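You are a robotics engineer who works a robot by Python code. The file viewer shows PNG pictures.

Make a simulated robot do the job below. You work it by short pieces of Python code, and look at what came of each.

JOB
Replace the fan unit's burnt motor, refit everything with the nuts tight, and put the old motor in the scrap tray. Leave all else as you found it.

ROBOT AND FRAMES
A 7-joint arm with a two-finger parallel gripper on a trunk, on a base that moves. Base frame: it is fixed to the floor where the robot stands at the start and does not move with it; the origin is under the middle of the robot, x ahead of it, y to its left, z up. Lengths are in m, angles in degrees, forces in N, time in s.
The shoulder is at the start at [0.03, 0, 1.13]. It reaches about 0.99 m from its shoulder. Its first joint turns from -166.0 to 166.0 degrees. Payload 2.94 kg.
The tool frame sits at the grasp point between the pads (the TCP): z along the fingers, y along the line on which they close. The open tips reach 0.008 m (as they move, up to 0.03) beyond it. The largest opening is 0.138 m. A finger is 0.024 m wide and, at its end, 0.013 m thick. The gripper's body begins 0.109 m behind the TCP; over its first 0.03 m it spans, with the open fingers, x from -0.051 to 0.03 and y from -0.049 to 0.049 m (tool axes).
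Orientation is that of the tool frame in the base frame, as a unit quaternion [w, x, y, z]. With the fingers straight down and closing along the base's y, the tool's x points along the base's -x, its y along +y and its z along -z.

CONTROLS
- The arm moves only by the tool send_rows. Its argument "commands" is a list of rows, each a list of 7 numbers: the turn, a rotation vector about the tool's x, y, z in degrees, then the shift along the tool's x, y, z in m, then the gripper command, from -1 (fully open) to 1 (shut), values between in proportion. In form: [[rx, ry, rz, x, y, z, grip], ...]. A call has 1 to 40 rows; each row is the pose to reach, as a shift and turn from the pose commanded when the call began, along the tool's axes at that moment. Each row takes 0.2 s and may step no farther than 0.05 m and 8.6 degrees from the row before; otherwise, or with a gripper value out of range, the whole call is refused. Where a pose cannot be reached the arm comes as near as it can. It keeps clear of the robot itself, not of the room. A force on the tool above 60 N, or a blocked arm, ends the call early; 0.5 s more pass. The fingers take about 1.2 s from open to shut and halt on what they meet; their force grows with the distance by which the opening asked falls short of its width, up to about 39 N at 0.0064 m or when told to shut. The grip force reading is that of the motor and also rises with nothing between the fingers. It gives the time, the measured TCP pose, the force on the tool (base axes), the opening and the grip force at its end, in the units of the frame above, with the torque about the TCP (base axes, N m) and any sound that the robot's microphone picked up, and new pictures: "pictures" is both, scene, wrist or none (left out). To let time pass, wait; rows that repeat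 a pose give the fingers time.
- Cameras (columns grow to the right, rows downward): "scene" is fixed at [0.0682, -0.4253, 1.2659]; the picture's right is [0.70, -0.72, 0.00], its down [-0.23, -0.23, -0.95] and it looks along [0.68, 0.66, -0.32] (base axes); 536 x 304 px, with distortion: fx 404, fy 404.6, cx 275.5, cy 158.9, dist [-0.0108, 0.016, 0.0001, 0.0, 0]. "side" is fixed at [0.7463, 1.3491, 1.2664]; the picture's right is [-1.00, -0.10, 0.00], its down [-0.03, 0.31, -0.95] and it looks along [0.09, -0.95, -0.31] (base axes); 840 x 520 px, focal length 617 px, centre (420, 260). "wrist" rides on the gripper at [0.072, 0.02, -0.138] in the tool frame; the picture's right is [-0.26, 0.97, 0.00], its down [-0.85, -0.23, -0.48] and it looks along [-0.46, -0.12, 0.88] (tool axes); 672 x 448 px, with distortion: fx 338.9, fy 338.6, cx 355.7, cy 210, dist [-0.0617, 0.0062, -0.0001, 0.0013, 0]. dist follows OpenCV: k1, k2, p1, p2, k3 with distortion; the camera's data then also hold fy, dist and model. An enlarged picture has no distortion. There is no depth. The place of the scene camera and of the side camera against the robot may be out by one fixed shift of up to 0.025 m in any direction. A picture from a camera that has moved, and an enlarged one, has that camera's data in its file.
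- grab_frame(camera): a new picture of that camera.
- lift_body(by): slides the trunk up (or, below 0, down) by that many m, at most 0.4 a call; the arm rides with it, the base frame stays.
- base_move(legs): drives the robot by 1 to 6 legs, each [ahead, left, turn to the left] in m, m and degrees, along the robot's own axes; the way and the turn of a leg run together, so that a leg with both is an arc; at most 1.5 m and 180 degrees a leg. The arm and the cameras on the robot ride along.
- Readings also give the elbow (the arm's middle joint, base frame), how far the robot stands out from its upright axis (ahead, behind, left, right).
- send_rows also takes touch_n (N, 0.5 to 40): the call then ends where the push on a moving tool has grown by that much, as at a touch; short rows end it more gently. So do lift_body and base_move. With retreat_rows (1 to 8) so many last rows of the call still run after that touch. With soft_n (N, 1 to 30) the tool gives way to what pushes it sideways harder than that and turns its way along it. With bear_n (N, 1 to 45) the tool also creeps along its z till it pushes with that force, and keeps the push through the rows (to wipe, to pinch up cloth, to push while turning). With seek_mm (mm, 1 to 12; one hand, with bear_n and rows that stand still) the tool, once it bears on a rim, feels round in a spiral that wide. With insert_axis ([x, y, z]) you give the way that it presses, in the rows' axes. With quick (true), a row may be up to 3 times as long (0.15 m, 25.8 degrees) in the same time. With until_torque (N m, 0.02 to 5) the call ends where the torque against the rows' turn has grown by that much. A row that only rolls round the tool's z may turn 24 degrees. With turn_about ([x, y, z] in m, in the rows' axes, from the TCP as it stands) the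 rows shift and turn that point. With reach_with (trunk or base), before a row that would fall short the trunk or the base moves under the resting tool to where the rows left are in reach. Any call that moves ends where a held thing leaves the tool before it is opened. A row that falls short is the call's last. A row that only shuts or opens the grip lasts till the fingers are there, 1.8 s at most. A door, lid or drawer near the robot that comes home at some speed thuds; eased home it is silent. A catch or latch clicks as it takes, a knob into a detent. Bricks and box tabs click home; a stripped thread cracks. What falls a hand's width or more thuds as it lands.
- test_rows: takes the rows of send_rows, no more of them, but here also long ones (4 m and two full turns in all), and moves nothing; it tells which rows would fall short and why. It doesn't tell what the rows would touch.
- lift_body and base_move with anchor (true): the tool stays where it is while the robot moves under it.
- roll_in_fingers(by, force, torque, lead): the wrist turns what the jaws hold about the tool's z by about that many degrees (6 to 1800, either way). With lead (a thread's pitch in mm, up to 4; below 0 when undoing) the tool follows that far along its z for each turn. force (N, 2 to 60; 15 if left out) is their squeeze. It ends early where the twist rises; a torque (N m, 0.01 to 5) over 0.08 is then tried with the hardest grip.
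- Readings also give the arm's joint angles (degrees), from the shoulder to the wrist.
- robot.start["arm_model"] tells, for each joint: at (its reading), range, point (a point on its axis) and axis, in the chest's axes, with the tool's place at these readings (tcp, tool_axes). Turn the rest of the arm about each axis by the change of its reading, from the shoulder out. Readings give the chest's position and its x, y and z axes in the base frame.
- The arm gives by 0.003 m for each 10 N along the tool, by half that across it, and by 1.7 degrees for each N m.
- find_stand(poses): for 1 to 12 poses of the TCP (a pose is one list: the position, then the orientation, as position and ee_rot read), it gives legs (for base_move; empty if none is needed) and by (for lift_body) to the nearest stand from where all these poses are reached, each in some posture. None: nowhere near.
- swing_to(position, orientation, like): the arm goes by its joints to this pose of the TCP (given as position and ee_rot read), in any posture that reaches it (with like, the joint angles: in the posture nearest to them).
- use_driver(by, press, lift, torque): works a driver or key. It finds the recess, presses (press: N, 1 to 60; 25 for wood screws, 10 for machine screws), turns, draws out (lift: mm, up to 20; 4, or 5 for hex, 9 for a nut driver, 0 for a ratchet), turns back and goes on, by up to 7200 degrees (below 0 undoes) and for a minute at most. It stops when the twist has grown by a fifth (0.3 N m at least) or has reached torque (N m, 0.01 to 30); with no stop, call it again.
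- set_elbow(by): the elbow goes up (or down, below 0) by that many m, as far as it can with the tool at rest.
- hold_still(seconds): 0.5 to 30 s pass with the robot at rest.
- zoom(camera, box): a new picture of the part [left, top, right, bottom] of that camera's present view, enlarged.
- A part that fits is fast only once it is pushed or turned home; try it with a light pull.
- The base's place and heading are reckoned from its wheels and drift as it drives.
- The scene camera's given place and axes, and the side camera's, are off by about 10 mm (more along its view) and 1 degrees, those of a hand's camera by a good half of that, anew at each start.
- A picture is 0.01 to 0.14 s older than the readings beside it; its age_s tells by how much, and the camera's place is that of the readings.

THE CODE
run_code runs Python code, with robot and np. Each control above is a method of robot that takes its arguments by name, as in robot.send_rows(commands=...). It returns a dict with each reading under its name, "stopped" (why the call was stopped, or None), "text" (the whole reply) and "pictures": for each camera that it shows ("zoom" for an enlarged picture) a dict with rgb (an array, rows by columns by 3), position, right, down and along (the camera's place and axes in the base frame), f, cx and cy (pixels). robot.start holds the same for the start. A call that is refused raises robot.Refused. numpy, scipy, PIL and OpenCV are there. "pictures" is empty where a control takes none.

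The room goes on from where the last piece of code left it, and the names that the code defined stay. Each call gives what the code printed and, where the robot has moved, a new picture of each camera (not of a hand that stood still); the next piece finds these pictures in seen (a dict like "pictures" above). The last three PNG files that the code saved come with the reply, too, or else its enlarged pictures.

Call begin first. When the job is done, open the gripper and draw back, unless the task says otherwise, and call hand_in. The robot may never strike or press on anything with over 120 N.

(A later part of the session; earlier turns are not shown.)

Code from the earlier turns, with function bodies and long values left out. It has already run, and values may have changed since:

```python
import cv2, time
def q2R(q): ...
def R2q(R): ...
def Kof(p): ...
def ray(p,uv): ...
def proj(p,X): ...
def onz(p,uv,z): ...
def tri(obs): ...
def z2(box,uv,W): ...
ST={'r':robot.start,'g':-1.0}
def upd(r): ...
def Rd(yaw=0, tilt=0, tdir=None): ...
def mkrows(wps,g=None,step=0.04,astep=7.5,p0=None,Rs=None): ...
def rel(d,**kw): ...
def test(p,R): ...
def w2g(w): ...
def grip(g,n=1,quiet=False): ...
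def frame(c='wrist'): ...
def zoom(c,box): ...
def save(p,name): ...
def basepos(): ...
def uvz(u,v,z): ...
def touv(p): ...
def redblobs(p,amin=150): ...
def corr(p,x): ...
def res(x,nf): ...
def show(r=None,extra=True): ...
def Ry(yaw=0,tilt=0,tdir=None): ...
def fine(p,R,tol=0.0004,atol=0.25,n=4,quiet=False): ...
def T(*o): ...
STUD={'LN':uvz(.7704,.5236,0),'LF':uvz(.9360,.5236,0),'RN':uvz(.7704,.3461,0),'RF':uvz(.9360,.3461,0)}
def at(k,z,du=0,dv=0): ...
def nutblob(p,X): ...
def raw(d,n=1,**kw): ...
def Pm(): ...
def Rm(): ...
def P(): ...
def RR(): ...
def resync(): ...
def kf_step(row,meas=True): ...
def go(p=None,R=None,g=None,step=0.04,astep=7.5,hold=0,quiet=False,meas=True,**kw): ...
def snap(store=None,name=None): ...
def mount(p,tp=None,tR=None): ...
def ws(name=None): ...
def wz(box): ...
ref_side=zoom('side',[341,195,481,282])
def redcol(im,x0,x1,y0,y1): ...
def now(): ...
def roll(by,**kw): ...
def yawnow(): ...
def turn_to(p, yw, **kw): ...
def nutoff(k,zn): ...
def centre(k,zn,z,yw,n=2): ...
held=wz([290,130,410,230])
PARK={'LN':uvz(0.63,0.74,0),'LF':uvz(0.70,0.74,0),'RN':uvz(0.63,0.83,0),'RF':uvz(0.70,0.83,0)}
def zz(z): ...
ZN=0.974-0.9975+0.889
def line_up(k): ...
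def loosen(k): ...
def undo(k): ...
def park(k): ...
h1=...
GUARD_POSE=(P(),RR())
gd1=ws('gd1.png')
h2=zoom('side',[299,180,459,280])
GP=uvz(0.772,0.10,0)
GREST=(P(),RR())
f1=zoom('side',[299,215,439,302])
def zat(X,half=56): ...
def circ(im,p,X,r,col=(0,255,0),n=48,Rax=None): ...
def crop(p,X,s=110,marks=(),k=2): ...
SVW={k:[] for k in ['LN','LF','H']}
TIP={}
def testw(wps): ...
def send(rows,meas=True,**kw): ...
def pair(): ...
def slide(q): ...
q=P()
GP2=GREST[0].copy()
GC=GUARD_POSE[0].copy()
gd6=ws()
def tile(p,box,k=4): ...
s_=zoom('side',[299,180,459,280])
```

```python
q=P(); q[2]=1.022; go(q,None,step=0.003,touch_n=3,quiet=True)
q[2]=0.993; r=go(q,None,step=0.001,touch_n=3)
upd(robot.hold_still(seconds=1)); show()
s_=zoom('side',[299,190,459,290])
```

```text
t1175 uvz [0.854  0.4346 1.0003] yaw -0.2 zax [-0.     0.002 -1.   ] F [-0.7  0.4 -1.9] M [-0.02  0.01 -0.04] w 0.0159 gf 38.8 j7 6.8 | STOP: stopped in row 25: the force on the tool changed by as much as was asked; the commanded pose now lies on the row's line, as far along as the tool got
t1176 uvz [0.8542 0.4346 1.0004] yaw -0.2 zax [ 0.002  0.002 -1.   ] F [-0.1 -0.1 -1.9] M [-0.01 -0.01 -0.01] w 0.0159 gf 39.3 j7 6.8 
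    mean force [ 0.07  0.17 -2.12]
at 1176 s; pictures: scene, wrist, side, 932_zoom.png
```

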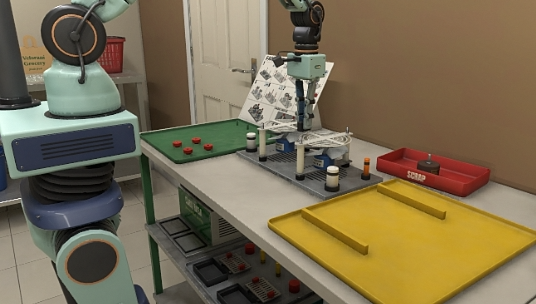

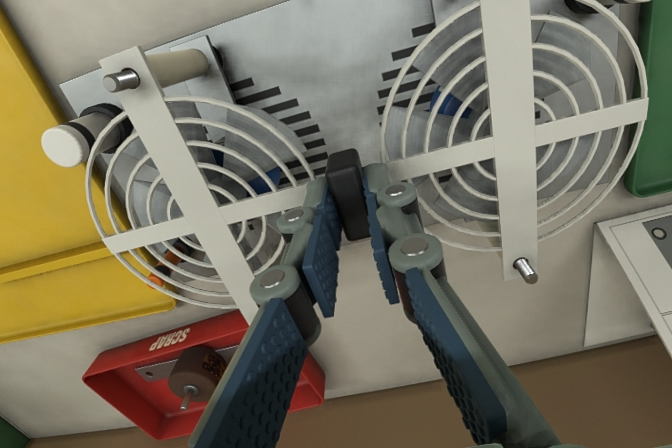

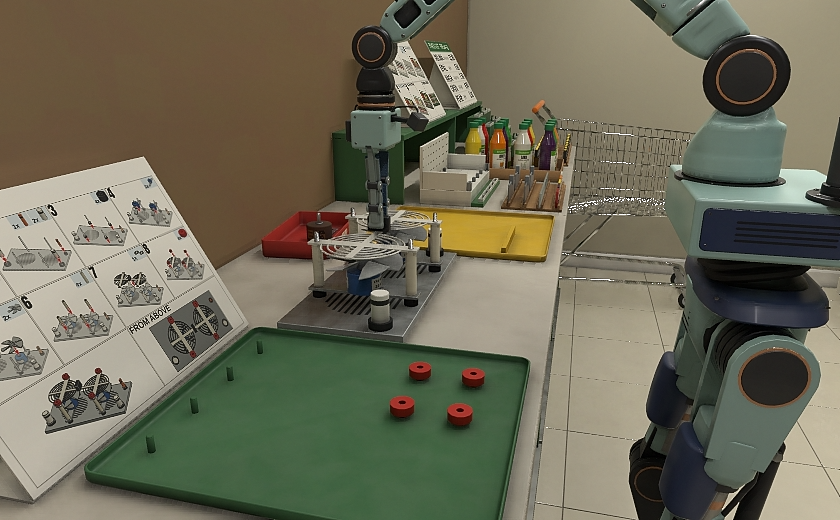

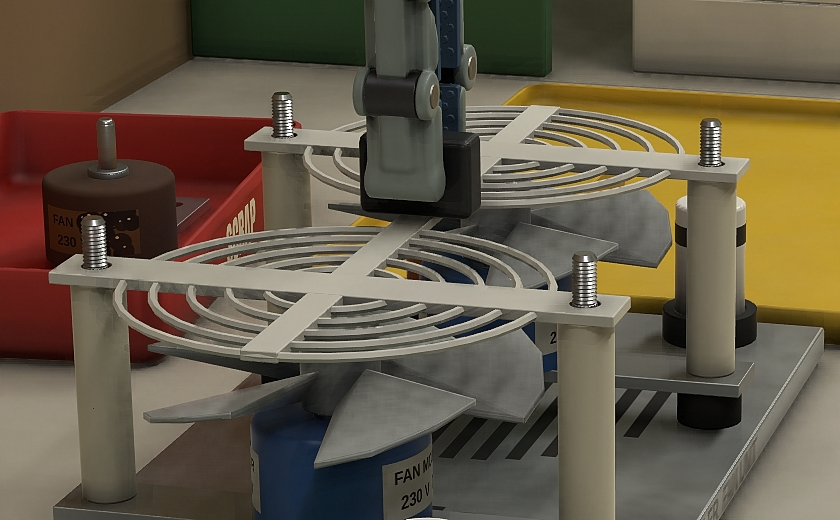

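```python
r=rel([0,0,-0.001],hold=3,meas=False)
grip(w2g(0.015),quiet=True); grip(w2g(0.034),quiet=True)
q=P(); q[2]=1.035; go(q,Ry(0),step=0.012,quiet=True)
s_=zoom('side',[309,185,449,272]); save(np.vstack([h1['rgb'],s_['rgb']]),'s.png')
tiles=[]
for k in ('RF','RN'):
    row=[]; SVW[k]=[]; X=at(k,0.9807)
    for yw in (0,90,-90):
        turn_to(at(k,1.035),yw); upd(robot.hold_still(seconds=0.5))
        z=zat(X); im,c=crop(z,X,s=80,marks=[(X,0.003)]); SVW[k].append(c); row.append(im)
    turn_to(at(k,1.035),0)
    tiles.append(np.hstack(row))
save(np.vstack(tiles),'studs.png')
```

```text
t1177 uvz [0.8543 0.4345 1.0002] yaw -0.2 zax [-0.     0.002 -1.   ] F [-0.2  0.3 -1.1] M [ 0.01  0.02 -0.03] w 0.0159 gf 38.8 j7 6.8 
    mean force [ 0.02 -0.13 -0.82]
at 1208 s; pictures: scene, wrist, side, s.png, studs.png
```

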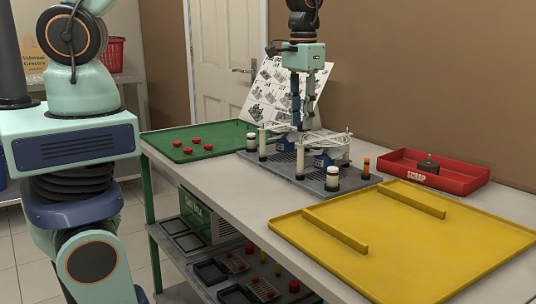

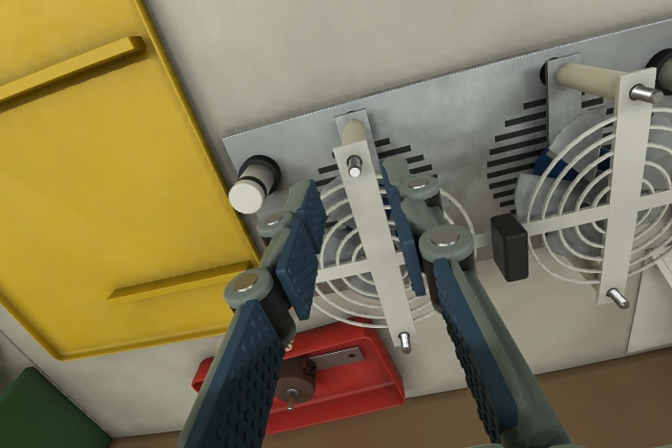

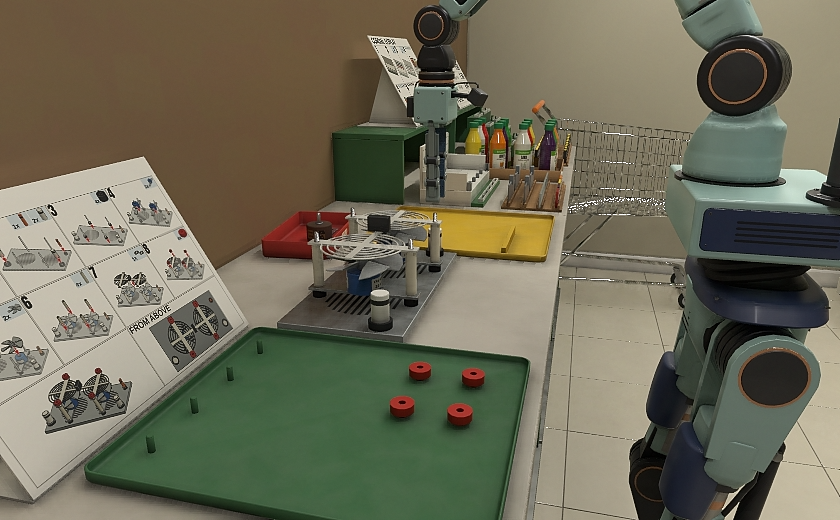

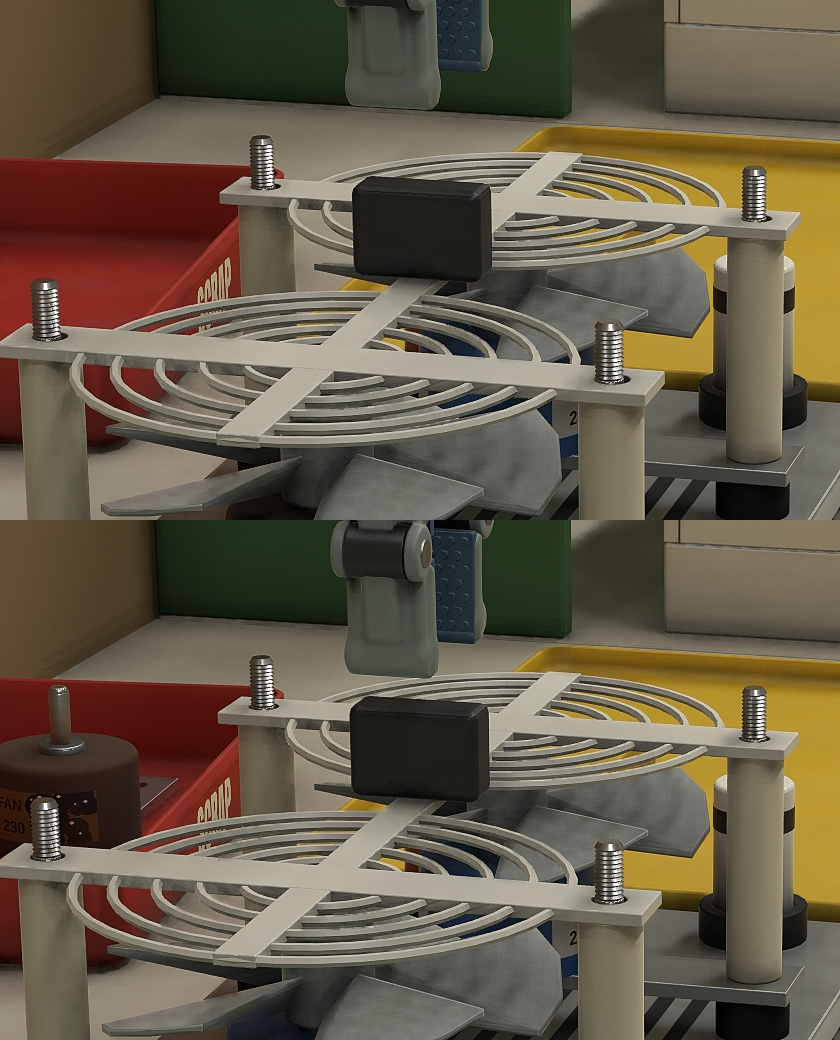

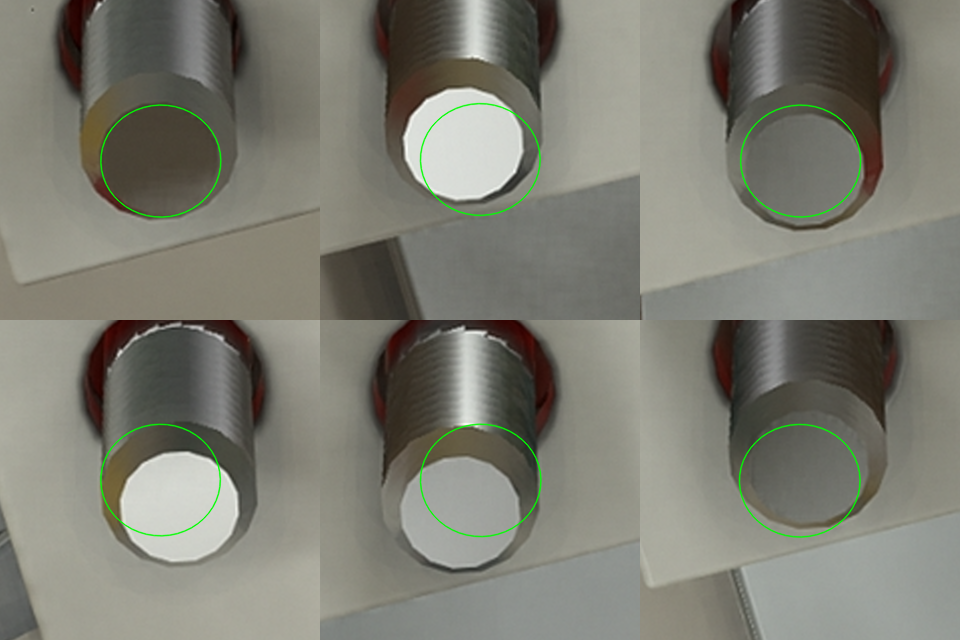

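```python
for k,uvs in (('RF',[(159,158),(143,143),(164,167)]),('RN',[(179,186),(140,191),(168,147)])):
    X,e=tri(list(zip(SVW[k],uvs))); print(k,touv(X),e); X=np.mean([onz(c,uv,0.9807) for c,uv in zip(SVW[k],uvs)],0); print(touv(X)); TIP[k]=X
    q=X.copy(); q[2]=0; STUD[k]=q
def fetch(k):
    go(PARK[k]+zz(1.04),Ry(0),g=w2g(0.046),quiet=True)
    go(PARK[k]+zz(0.915),Ry(0),step=0.025,quiet=True,hold=6)
    def off():
        p=ws(); X=onz(p,nutblob(p,P()*[1,1,0]+zz(ZN)),ZN); return touv(X-P())[:2]
    d=off(); print('off',d*1000)
    if np.linalg.norm(d)>0.006: print('nut moved'); return False
    q=P()+uvz(d[0],d[1],0); q[2]=0.905; go(q,Ry(0),step=0.005,quiet=True)
    q[2]=0.8895; r=go(q,Ry(0),step=0.003,touch_n=3,hold=1,quiet=True)
    if r['stopped']: return False
    d=off(); print('off',d*1000)
    if np.linalg.norm(d)>0.006: print('nut moved'); return False
    if np.linalg.norm(d)>0.0004: go(P()+uvz(d[0],d[1],0),Ry(0),hold=2,quiet=True)
    grip(1.0)
    q=P(); q[2]=0.92; go(q,Ry(0),step=0.008,quiet=True)
    p=ws(); zn=P()[2]-0.0235; X=onz(p,nutblob(p,P()*[1,1,0]+zz(zn)),zn); INH[k]=RR().T@(X-P()); print('in hand (tool axes) mm',INH[k]*1000)
    q[2]=1.06; go(q,Ry(0),quiet=True)
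    go(at(k,1.06),Ry(0),quiet=True); return True
INH={}
def view_stud(k,yw):
    X=at(k,0.9807); upd(robot.hold_still(seconds=0.5)); z=zat(X); im,c=crop(z,X,s=80,marks=[(X,0.003)]); return im,c
if fetch('LN'):
    im,c=view_stud('LN',0); save(im,'chk.png')
```

```text
RF [0.9348 0.3462 0.9798] [0.4, 0.4, 0.4]
[0.9347 0.3462 0.9807]
RN [0.7708 0.3467 0.982 ] [0.2, 0.2, 0.4]
[0.771  0.3466 0.9807]
off [-1.2762 -1.3387]
off [0.9336 0.4445]
t1219 uvz [0.6289 0.74   0.889 ] yaw 0.2 zax [ 0.004  0.004 -1.   ] F [0.3 0.6 0.2] M [ 0.01  0.01 -0.01] w 0.0276 gf 38.6 j7 58.8 
    mean force [-0.02 -0.07  0.11]
in hand (tool axes) mm [ 0.6769 -1.0372 23.4993]
at 1224 s; pictures: scene, wrist, side, chk.png
```

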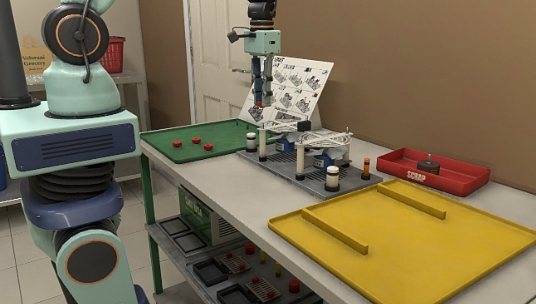

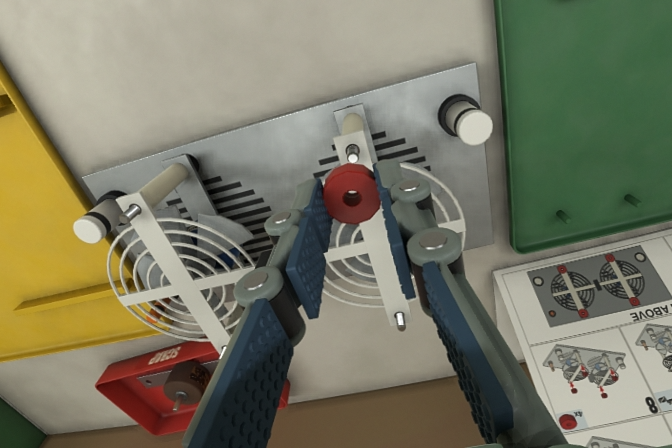

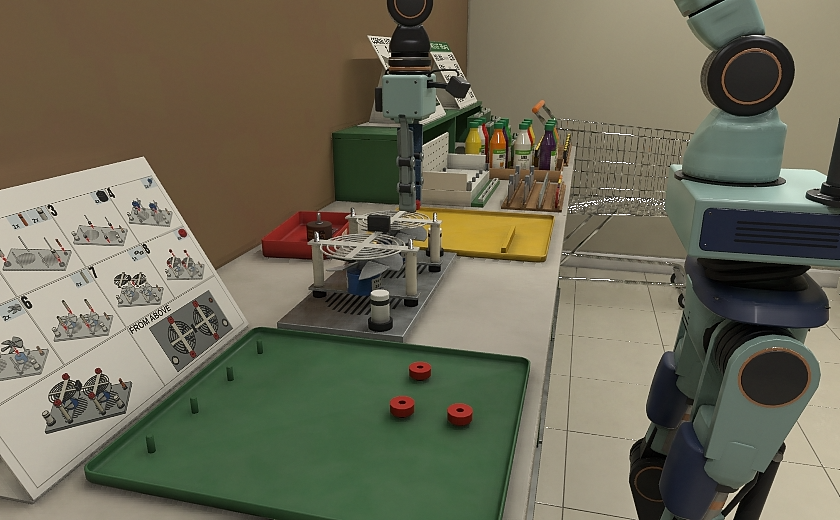

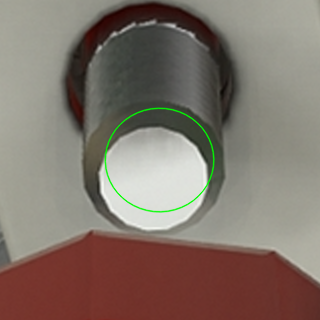

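```python
def hole_in_hand():
    X=P()+RR()@np.array([0,0,0.0185]); z=zat(X); im,c=crop(z,X,s=80,marks=[(X,0.0046)]); return im,c
Xh=P()+RR()@np.array([0,0,0.0185])
hz=mount(held,P(),RR()); im0,c0=crop(hz,Xh,s=80,marks=[(Xh,0.0046)])
turn_to(at('LN',1.06),120)
im1,c1=hole_in_hand(); im2,c2=view_stud('LN',120)
save(np.hstack([im0,im1,im2]),'chk.png'); show()
```

```text
t1228 uvz [0.7705 0.5236 1.0586] yaw 119.9 zax [ 0.004  0.003 -1.   ] F [-0.6 -0.2 -0.4] M [ 0.02  0.   -0.01] w 0.0276 gf 38.7 j7 -87.9 
    mean force [-0.04  0.16  0.4 ]
at 1228 s; pictures: scene, wrist, side, chk.png
```

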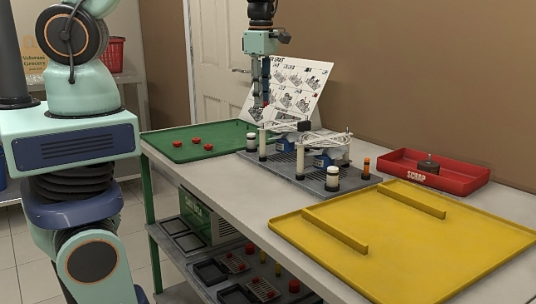

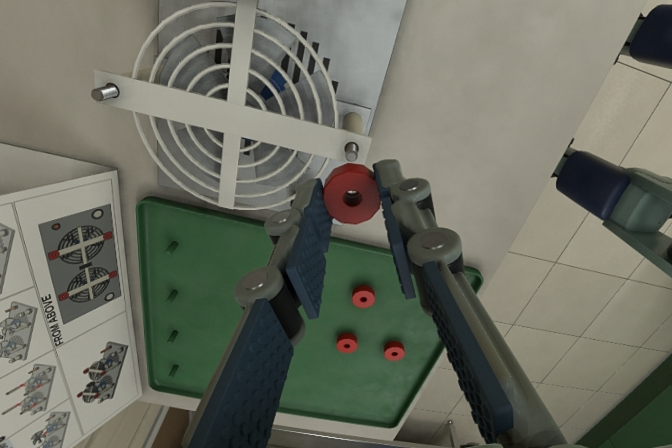

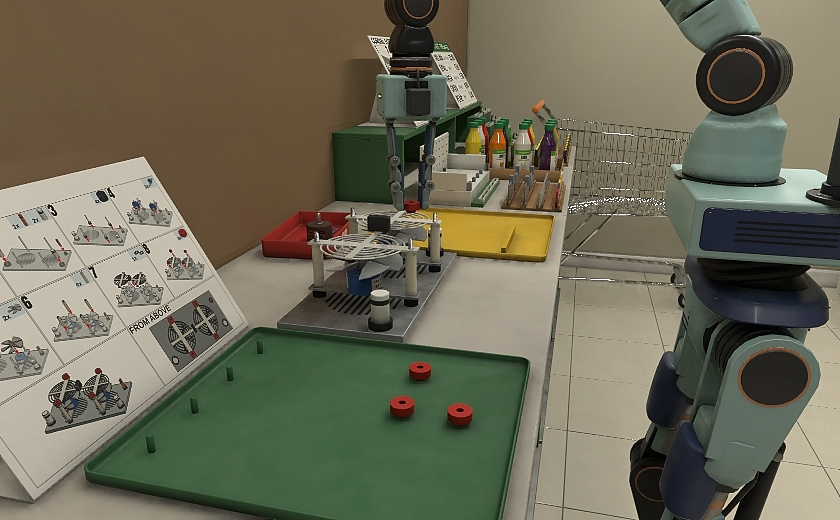

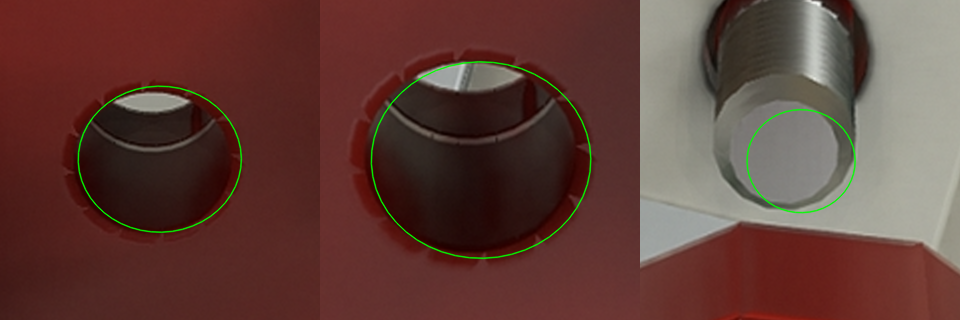

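```python
def set_on(c1,uv1,c2,uv2,yw):
    H=onz(c1,uv1,P()[2]-0.0185); S=onz(c2,uv2,0.9807); d=S-H; d[2]=0; print('shift mm',touv(d)*1000)
    q=P()+d; q[2]=1.03; go(q,Ry(yw),step=0.008,quiet=True)
    q[2]=1.018; r=go(q,Ry(yw),step=0.004,touch_n=3,quiet=True)
    if r['stopped']: return r
    q[2]=0.998; r=go(q,Ry(yw),step=0.001,touch_n=3); return r
r=set_on(c1,(150,156),c2,(145,152),120)
upd(robot.hold_still(seconds=1)); show()
a=zoom('side',[341,195,481,282]); w_=wz([296,150,408,230])
```

```text
shift mm [ 0.4567 -0.3586  0.    ]
t1234 uvz [0.771  0.5233 1.0028] yaw 119.9 zax [-0.004 -0.003 -1.   ] F [ 0.2  2.8 -2. ] M [-0.01 -0.   -0.03] w 0.0276 gf 39.4 j7 -84.3 | STOP: stopped in row 17: the force on the tool changed by as much as was asked; the commanded pose now lies on the row's line, as far along as the tool got
t1235 uvz [0.771  0.5233 1.0028] yaw 119.9 zax [-0.004 -0.003 -1.   ] F [0.8 1.9 0.5] M [-0.01 -0.    0.  ] w 0.0276 gf 38.4 j7 -84.3 
    mean force [ 0.21  2.19 -1.07]
at 1235 s; pictures: scene, wrist, side, 989_zoom.png, 990_zoom.png
```

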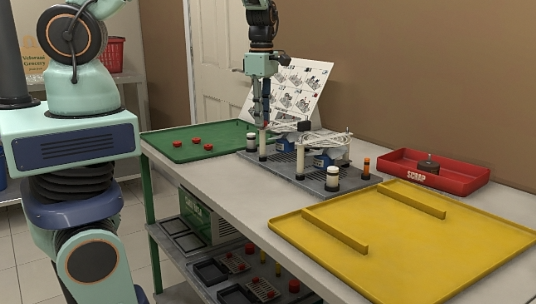

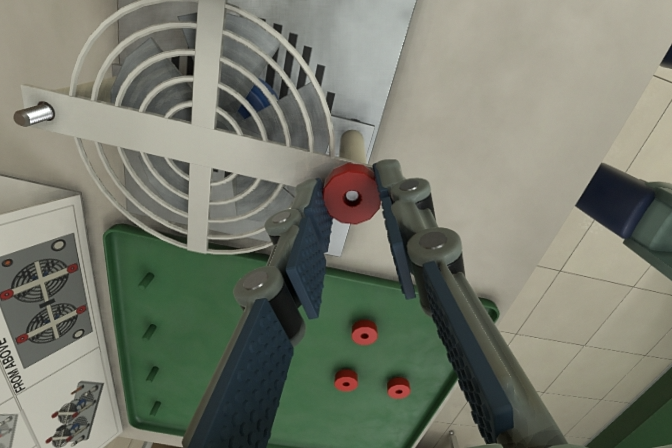

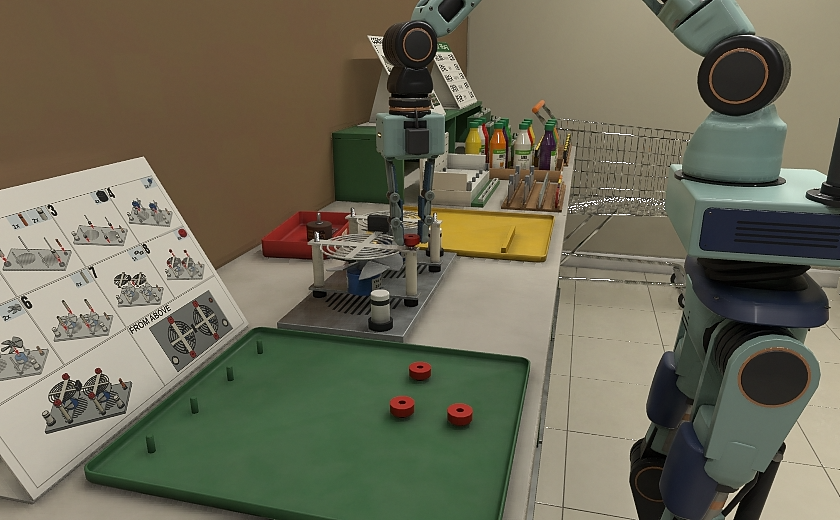

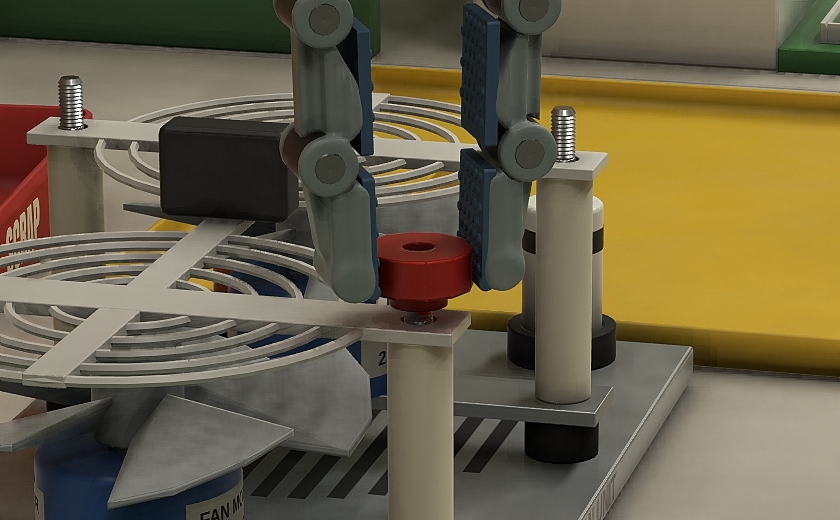

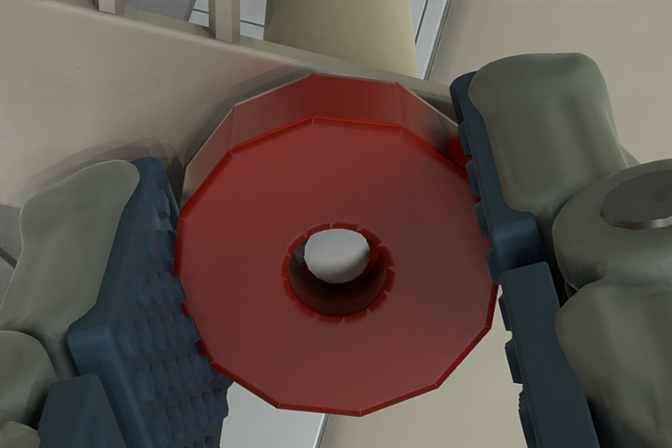

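```python
def relax():
    for i in range(2):
        r=upd(robot.hold_still(seconds=0.7)); F=np.array(r['mean force']); 
        if np.linalg.norm(F[:2])<1.2: break
        go(P()+np.array([F[0],F[1],0])*0.00018,None,hold=2,quiet=True,meas=False)
def screw(deg,press=0.0,step=10,**kw):
    n=int(np.ceil(abs(deg)/step)); rows=[[0,0,deg*i/n,0,0,press+0.00125*deg*i/n/360,ST['g']] for i in range(1,n+1)]
    # rotation vectors beyond 180 degrees are split over calls
    return send(rows+[rows[-1]]*2,meas=False,**kw)
def start_thread():
    relax()
    r=send([[0,0,0,0,0,0.0012,1.0]]*3,meas=False); show()
    for i in range(3):
        r=screw(80,step=8,until_torque=0.15); show()
        if r['stopped']: return False
    r=send([[0,0,0,0,0,-0.0015,1.0]]+[[0,0,0,0,0,-0.003,1.0]]*4,meas=False); show(); fz=r['mean force'][2]
    r=send([[0,0,0,0,0,0.0018,1.0]]*3,meas=False); show()
    return fz<-3
print(start_thread())
```

```text
t1239 uvz [0.771  0.5233 1.0027] yaw 119.9 zax [-0.002 -0.004 -1.   ] F [0.1 0.1 2.8] M [-0.01  0.08  0.  ] w 0.0276 gf 38.9 j7 -84.2 
    mean force [-0.07  0.32  2.46]
t1241 uvz [0.7716 0.523  1.0025] yaw 39.9 zax [ 0.     0.004 -1.   ] F [ 0.8 -0.9  4. ] M [-0.01  0.03  0.01] w 0.0276 gf 39.0 j7 -17.9 
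    mean force [0.74 0.12 3.36]
t1244 uvz [0.7717 0.5229 1.0009] yaw -40.2 zax [ 0.004  0.001 -1.   ] F [ 3.3 -1.9  3. ] M [ 0.   -0.01  0.01] w 0.0276 gf 39.2 j7 48.6 
    mean force [ 2.43 -1.62  2.93]
t1246 uvz [0.7712 0.523  1.0006] yaw -120.3 zax [ 0.002 -0.003 -1.   ] F [-1.  -2.7  2.6] M [ 0.    0.   -0.03] w 0.0276 gf 39.2 j7 116.4 
    mean force [-0.85 -1.96  3.12]
t1247 uvz [0.7712 0.523  1.0006] yaw -120.3 zax [ 0.001 -0.002 -1.   ] F [-1.2 -2.6 -4.5] M [-0.04 -0.04 -0.03] w 0.0276 gf 38.8 j7 116.3 
    mean force [-0.81 -2.05 -4.67]
t1248 uvz [0.7712 0.523  1.0006] yaw -120.3 zax [ 0.001 -0.002 -1.   ] F [-1.9 -2.2 -0.5] M [-0.04  0.   -0.02] w 0.0276 gf 38.8 j7 116.3 
    mean force [-1.43 -2.99 -0.41]
True
at 1248 s; pictures: scene, wrist, side
```

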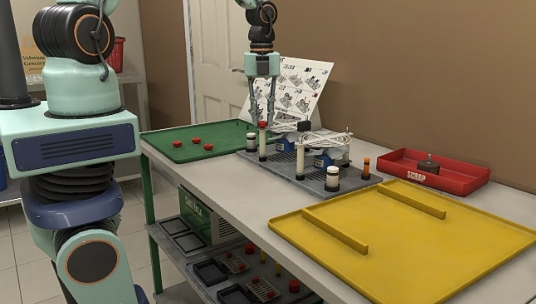

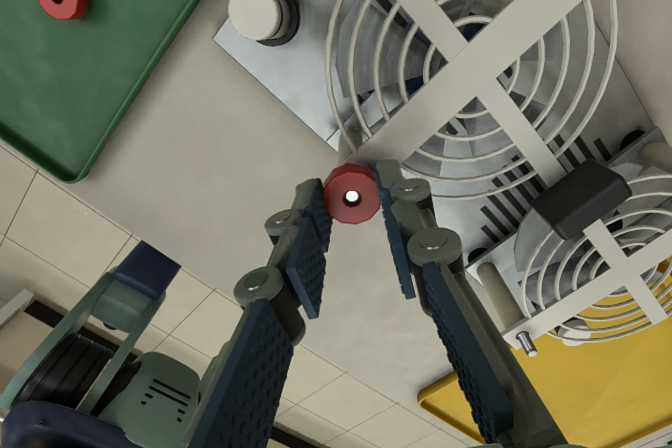

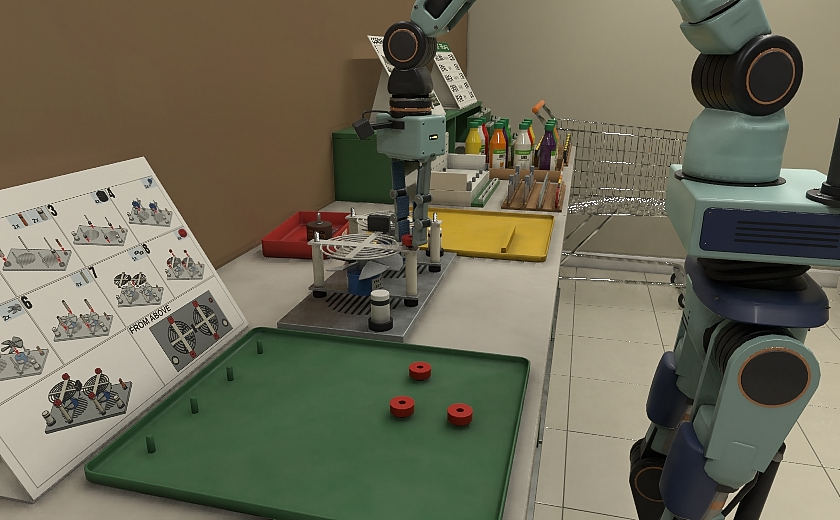

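```python
relax()
tin={'LN':240}
def run_down(k):
    for i in range(3):
        r=roll(1500,force=15,lead=1.25); tin[k]+=r['fingers rolled']
        if r['stopped']: break
    print(tin, r['joint angles']); return r
r=run_down('LN'); print(r['stopped']); now()
```

```text
t1314 uvz [0.7698 0.5226 0.9992] yaw 169.6 zax [ 0.004  0.002 -1.   ] F [0.5 0.6 0. ] M [ 0.01  0.01 -0.01] w 0.0421 gf 0.1 j7 168.2 
    mean force [ 0.03  0.14 -0.02]
    fingers rolled 1150.0
    strokes 7
t1373 uvz [0.7715 0.5215 1.0042] yaw 92.4 zax [ 0.003  0.003 -1.   ] F [ 0.5 -0.6  0.6] M [-0.01 -0.01  0.  ] w 0.0421 gf 0.1 j7 -68.0 | STOP: it turns too hard, or the strokes slip, at about 0.69 N m
    mean force [-0.08 -0.22 -0.03]
    fingers rolled 317.0
    strokes 8
{'LN': 1707.0} [9.1, 34.5, 22.9, 107.0, -19.1, 42.1, -68.0]
it turns too hard, or the strokes slip, at about 0.69 N m
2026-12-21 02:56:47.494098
at 1373 s; pictures: scene, wrist, side
```

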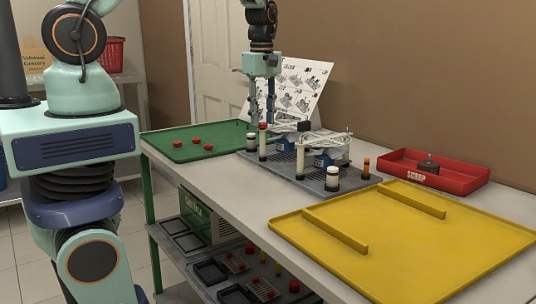

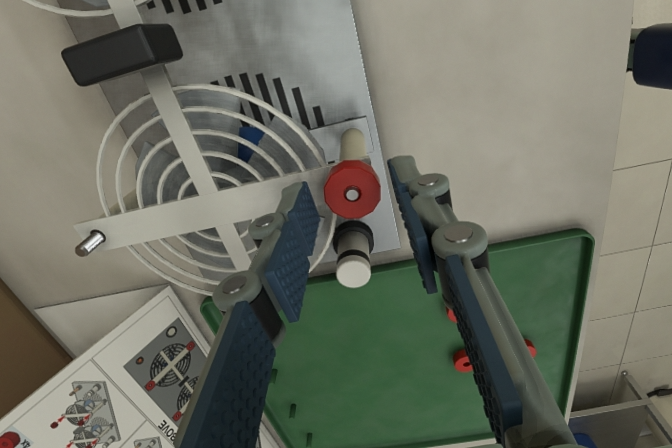

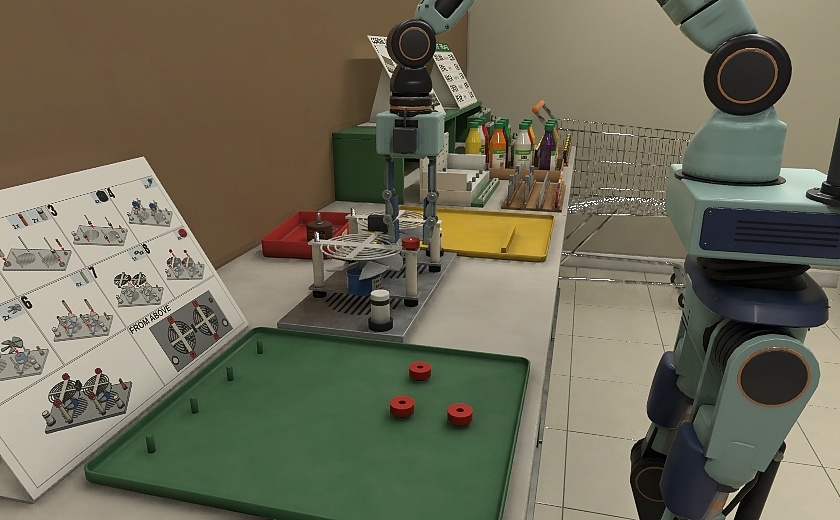

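```python
print(r['text'])
a3=zoom('side',[341,195,481,282])
print('orig (417.27, 288.23, 250) now',redcol(a3['rgb'],355,480,220,335))
save(cv2.resize(np.asarray(a3['rgb'])[220:360,330:510],None,fx=3,fy=3,interpolation=cv2.INTER_CUBIC),'cmp.png')
```

```text
time_s: 1373.1
position: [0.8403, 0.4013, 1.0042]
ee_rot: [0.002, -0.668, 0.744, 0.0]
ft_force: [0.4, -0.7, 0.6]
mean force: [-0.11, -0.21, -0.03]
moment: [-0.01, -0.01, 0.0]
gripper_width: 0.0421
gripper_force: 0.1
joint angles: [9.1, 34.5, 22.9, 107.0, -19.1, 42.1, -68.0]
elbow: [0.5866, 0.3411, 1.5107]
trunk travel left (down, up): [-0.454, -0.001]
robot x, y, heading: [0.332, 0.4049, -8.4]
stands out: [0.552, 0.283, 0.283, 0.283]
chest position: [0.3326, 0.4039, 1.2348]
chest axes: [[0.9886, -0.1503, 0.0], [0.1503, 0.9886, 0.0], [0.0, 0.0, 1.0]]
stops so far: 1
fingers rolled: 317.0
strokes: 8
stopped: it turns too hard, or the strokes slip, at about 0.69 N m
orig (417.27, 288.23, 250) now (np.float64(418.46419175679625), np.float64(289.42721426483484), np.int64(251), np.int64(6842))
at 1373 s; pictures: cmp.png
```

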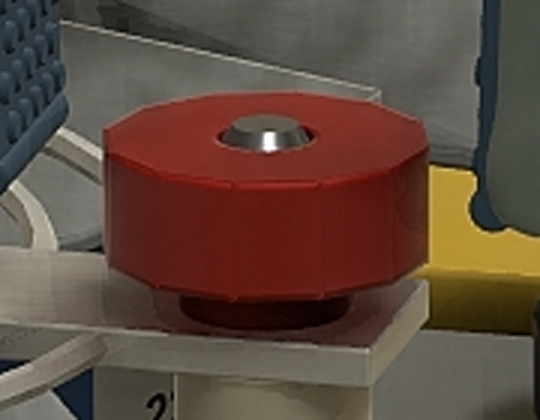

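```python
def leave():
    ST['g']=w2g(0.046); q=P(); q[2]=1.05; go(q,Ry(yawnow()),step=0.015,quiet=True); turn_to(q,0)
def prep(k):
    if not fetch(k): return None
    turn_to(at(k,1.06),120)
    im1,c1=hole_in_hand(); im2,c2=view_stud(k,120)
    save(np.hstack([im1,im2]),'chk.png'); show(); return c1,c2
leave()
c1,c2=prep('RF')
```

```text
off [ 1.1173 -0.5603]
off [0.0141 0.025 ]
t1386 uvz [0.7012 0.829  0.8899] yaw -0.2 zax [-0.006  0.004 -1.   ] F [ 0.4 -0.2  0.7] M [-0.01  0.01  0.  ] w 0.03 gf 38.9 j7 47.8 
    mean force [-0.27  0.31 -0.1 ]
in hand (tool axes) mm [ 0.2172 -0.8932 23.4998]
t1397 uvz [0.9351 0.3466 1.0605] yaw 119.9 zax [ 0.001 -0.003 -1.   ] F [0.3 0.2 0.4] M [ 0.04 -0.04 -0.01] w 0.03 gf 38.6 j7 -118.2 
    mean force [-0.14 -0.2   0.1 ]
at 1397 s; pictures: scene, wrist, side, chk.png
```

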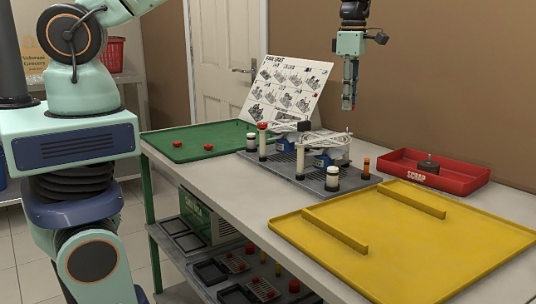

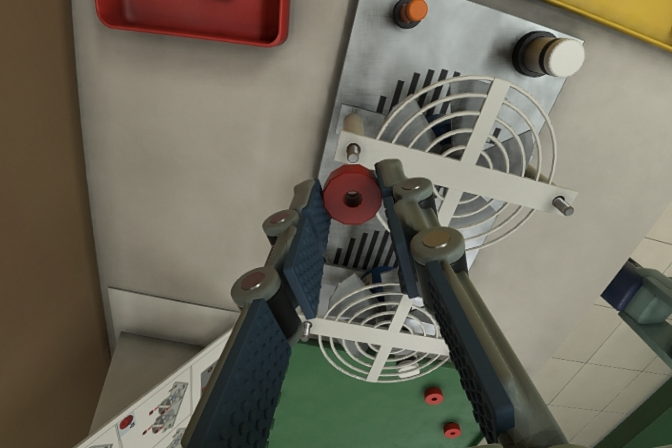

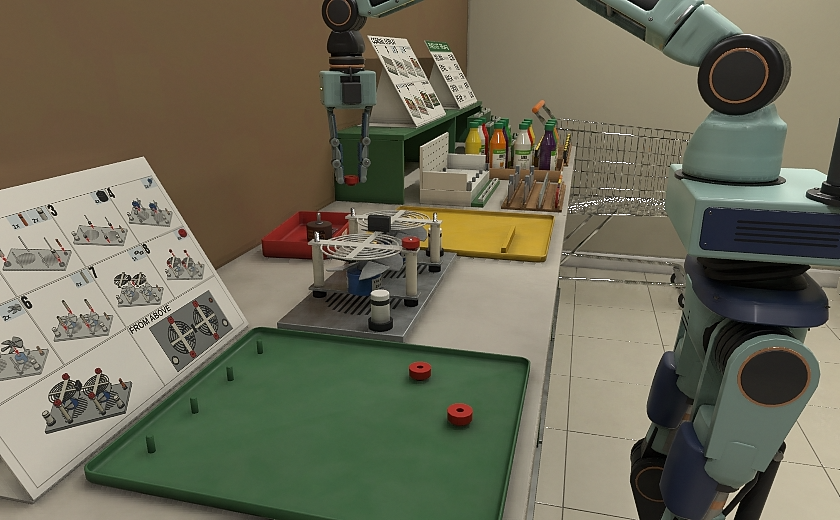

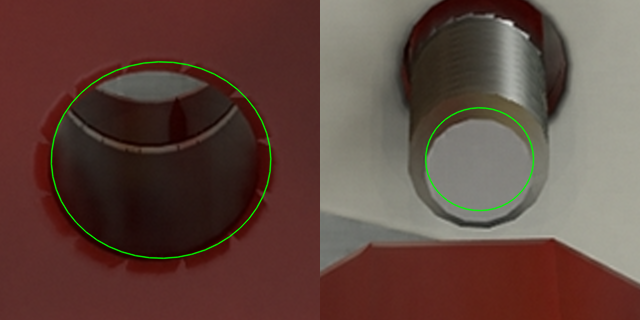

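```python
def run_down(k,tq=0.3):
    for i in range(3):
        r=roll(1500,force=15,lead=1.25,torque=tq); tin[k]+=r['fingers rolled']
        if r['stopped'] or tin[k]>1750: break
    print(tin, r['joint angles']); return r
def fit(k,uv1,uv2):
    r=set_on(c1,uv1,c2,uv2,120)
    if not r['stopped'] or not (1.0005<P()[2]<1.0055): print('unexpected height',P()[2]); return
    if not start_thread(): print('thread not caught'); return
    relax(); tin[k]=240
    return run_down(k)
r=fit('RF',(153,165),(158,169)); now()
```

```text
shift mm [-0.5766  0.0671  0.    ]
t1403 uvz [0.9352 0.3467 1.0024] yaw 120.1 zax [-0.001 -0.002 -1.   ] F [-0.4  0.8  0.2] M [ 0.    0.06 -0.02] w 0.03 gf 38.7 j7 -117.7 | STOP: stopped in row 17: the force on the tool changed by as much as was asked; the commanded pose now lies on the row's line, as far along as the tool got
t1404 uvz [0.9352 0.3467 1.0024] yaw 120.1 zax [-0.001 -0.002 -1.   ] F [ 0.  -0.3  0.2] M [-0.03  0.04 -0.02] w 0.03 gf 38.8 j7 -117.7 
    mean force [-0.77 -0.17 -0.03]
t1407 uvz [0.9354 0.3466 1.0021] yaw 40.1 zax [-0.001  0.002 -1.   ] F [-0.9  0.7  2.4] M [0.01 0.03 0.02] w 0.03 gf 38.3 j7 -45.5 
    mean force [0.08 0.21 2.19]
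t1409 uvz [0.9355 0.3464 1.0019] yaw -40.1 zax [ 0.  0. -1.] F [ 0.1 -0.6  2.5] M [-0.03  0.03 -0.01] w 0.03 gf 38.8 j7 26.7 
    mean force [ 0.37 -0.18  2.45]
t1412 uvz [0.9342 0.3466 1.0011] yaw -120.1 zax [ 0.002  0.001 -1.   ] F [0.4 1.  2.4] M [-0.02  0.01  0.02] w 0.03 gf 38.2 j7 99.1 
    mean force [0.62 0.57 2.48]
t1413 uvz [0.9343 0.3466 1.0011] yaw -120.0 zax [ 0.  0. -1.] F [-0.4  0.5 -4.5] M [-0.02 -0.03 -0.01] w 0.03 gf 39.4 j7 99.0 
    mean force [ 0.39  0.21 -4.  ]
t1414 uvz [0.9343 0.3466 1.0011] yaw -120.0 zax [-0.001  0.002 -1.   ] F [-0.7  1.1 -2.3] M [-0.02 -0.   -0.05] w 0.03 gf 39.0 j7 99.0 
    mean force [-0.73  0.7  -3.15]
t1486 uvz [0.9341 0.3466 1.0013] yaw 180.4 zax [ 0.009  0.009 -1.   ] F [ 0.7  0.5 -0.4] M [-0.05  0.   -0.01] w 0.0442 gf 0.2 j7 154.1 
    mean force [-0.15  0.14  0.13]
    fingers rolled 1140.0
    strokes 8
t1508 uvz [0.9344 0.3465 1.0035] yaw -83.7 zax [ 0.007  0.002 -1.   ] F [-1.3 -0.1  0.3] M [0.02 0.01 0.  ] w 0.0442 gf 0.1 j7 67.3 | STOP: the twist at the wrist rose to the torque asked for
    mean force [ 0.15 -0.18 -0.2 ]
    fingers rolled 64.0
    strokes 3
{'LN': 1707.0, 'RF': 1444.0} [1.8, 56.5, -14.6, 62.4, 13.9, 62.4, 67.3]
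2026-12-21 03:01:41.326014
at 1508 s; pictures: scene, wrist, side
```

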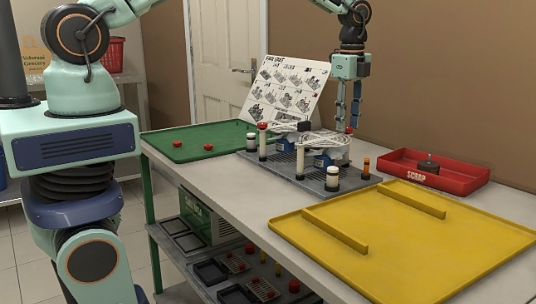

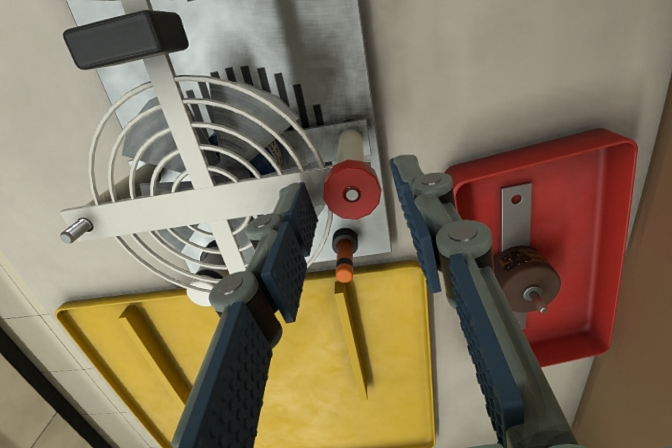

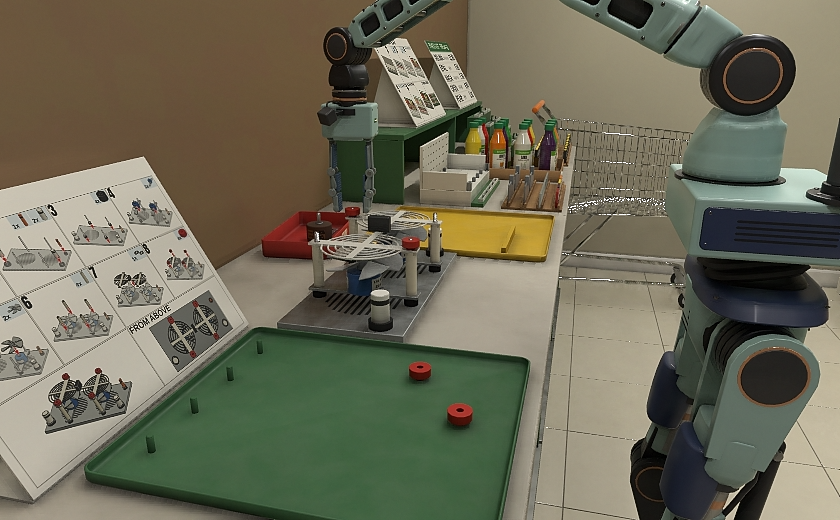

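```python
leave()
a4=zoom('side',[341,195,481,282])
save(np.hstack([cv2.resize(np.asarray(x['rgb'])[50:170,0:160],None,fx=3,fy=3,interpolation=cv2.INTER_CUBIC) for x in (ref_side,a4)]),'cmp.png')
c1,c2=prep('LF')
```

```text
off [ 1.8328 -0.4974]
off [-0.715  -1.0973]
t1523 uvz [0.7004 0.7399 0.888 ] yaw 0.4 zax [-0.004 -0.    -1.   ] F [-0.1  0.2 -0.1] M [0.   0.   0.02] w 0.03 gf 39.1 j7 39.2 
    mean force [ 0.18 -0.22  0.21]
in hand (tool axes) mm [-0.2854 -0.8848 23.4999]
t1532 uvz [0.9355 0.5228 1.0607] yaw 119.9 zax [ 0.004  0.003 -1.   ] F [0.7 0.2 0.3] M [-0.   -0.04 -0.02] w 0.03 gf 38.6 j7 -102.4 
    mean force [ 0.23  0.25 -0.32]
at 1532 s; pictures: scene, wrist, side, cmp.png, chk.png
```

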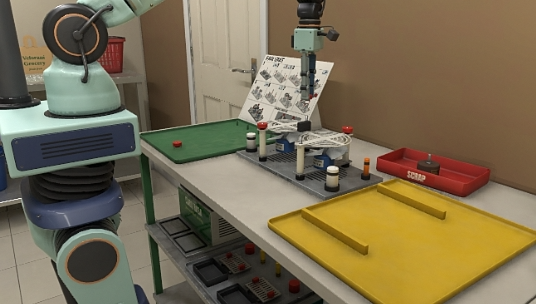

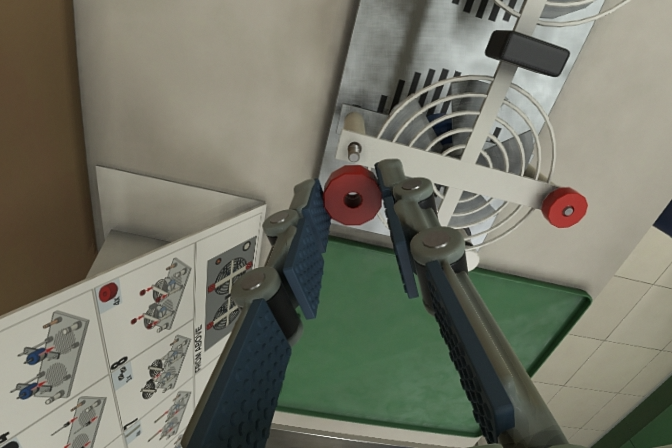

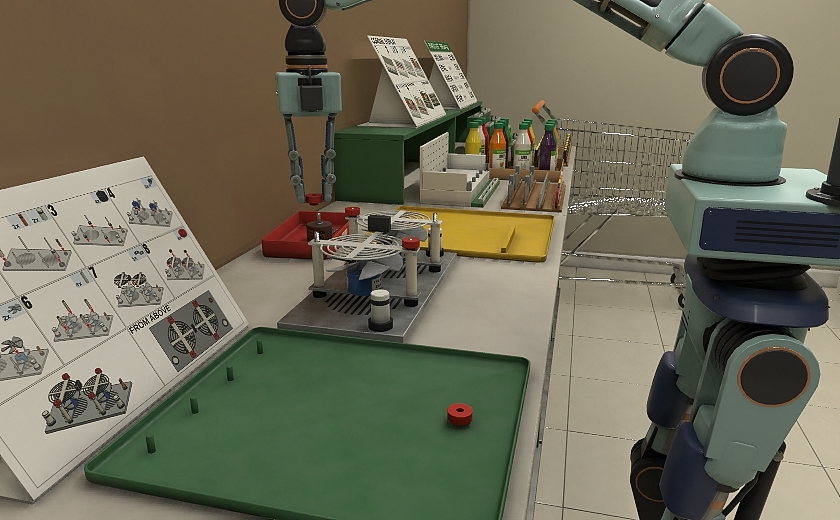

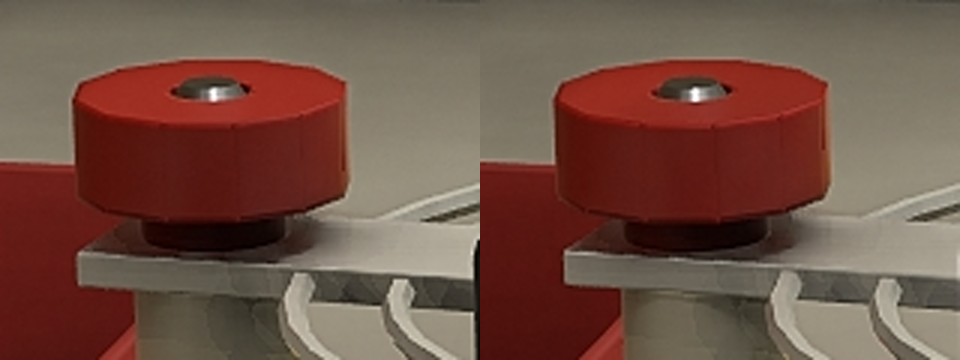

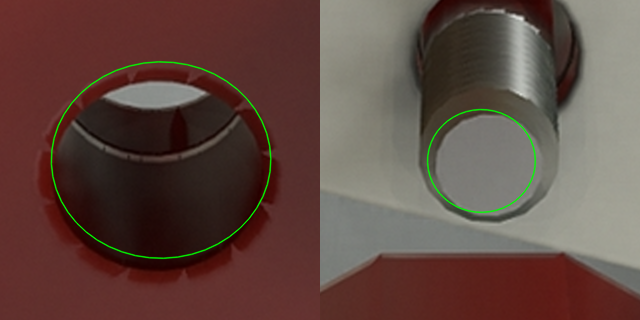

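```python
r=fit('LF',(160,175),(169,165)); now()
```

```text
shift mm [-0.6423 -0.7454  0.    ]
t1538 uvz [0.9342 0.5219 1.0021] yaw 119.9 zax [ 0.001  0.002 -1.   ] F [0.8 0.5 0. ] M [0.01 0.   0.03] w 0.03 gf 38.7 j7 -101.5 | STOP: stopped in row 18: the force on the tool changed by as much as was asked; the commanded pose now lies on the row's line, as far along as the tool got
t1540 uvz [0.9342 0.522  1.0021] yaw 119.9 zax [ 0.001  0.002 -1.   ] F [-0.6  0.  -0.7] M [-0.02  0.05  0.03] w 0.03 gf 39.0 j7 -101.5 
    mean force [-0.57 -0.2  -0.47]
t1542 uvz [0.9338 0.522  1.0015] yaw 40.0 zax [ 0.004  0.002 -1.   ] F [-0.2  0.4  2.3] M [0.01 0.04 0.  ] w 0.03 gf 38.1 j7 -29.4 
    mean force [ 0.48 -0.03  2.51]
t1544 uvz [0.9344 0.5229 1.0016] yaw -40.1 zax [-0.001 -0.002 -1.   ] F [-0.1  3.1  2. ] M [-0.03  0.03  0.05] w 0.03 gf 39.0 j7 42.5 
    mean force [-0.44  2.61  2.37]
t1547 uvz [0.9349 0.5228 1.0013] yaw -120.0 zax [-0.002  0.006 -1.   ] F [2.  2.9 1.9] M [ 0.09 -0.01  0.  ] w 0.03 gf 39.1 j7 114.4 
    mean force [0.5  2.59 2.36]
t1548 uvz [0.9349 0.5228 1.0013] yaw -120.0 zax [-0.002  0.006 -1.   ] F [ 1.5  2.1 -2.3] M [ 0.11 -0.12  0.01] w 0.03 gf 38.5 j7 114.4 
    mean force [ 1.98  2.7  -2.98]
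t1549 uvz [0.9349 0.5228 1.0013] yaw -120.0 zax [-0.002  0.006 -1.   ] F [ 1.   2.8 -1.1] M [ 0.1  -0.06  0.02] w 0.03 gf 38.8 j7 114.4 
    mean force [ 2.11  2.56 -1.15]
thread not caught
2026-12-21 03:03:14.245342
at 1549 s; pictures: scene, wrist, side
```

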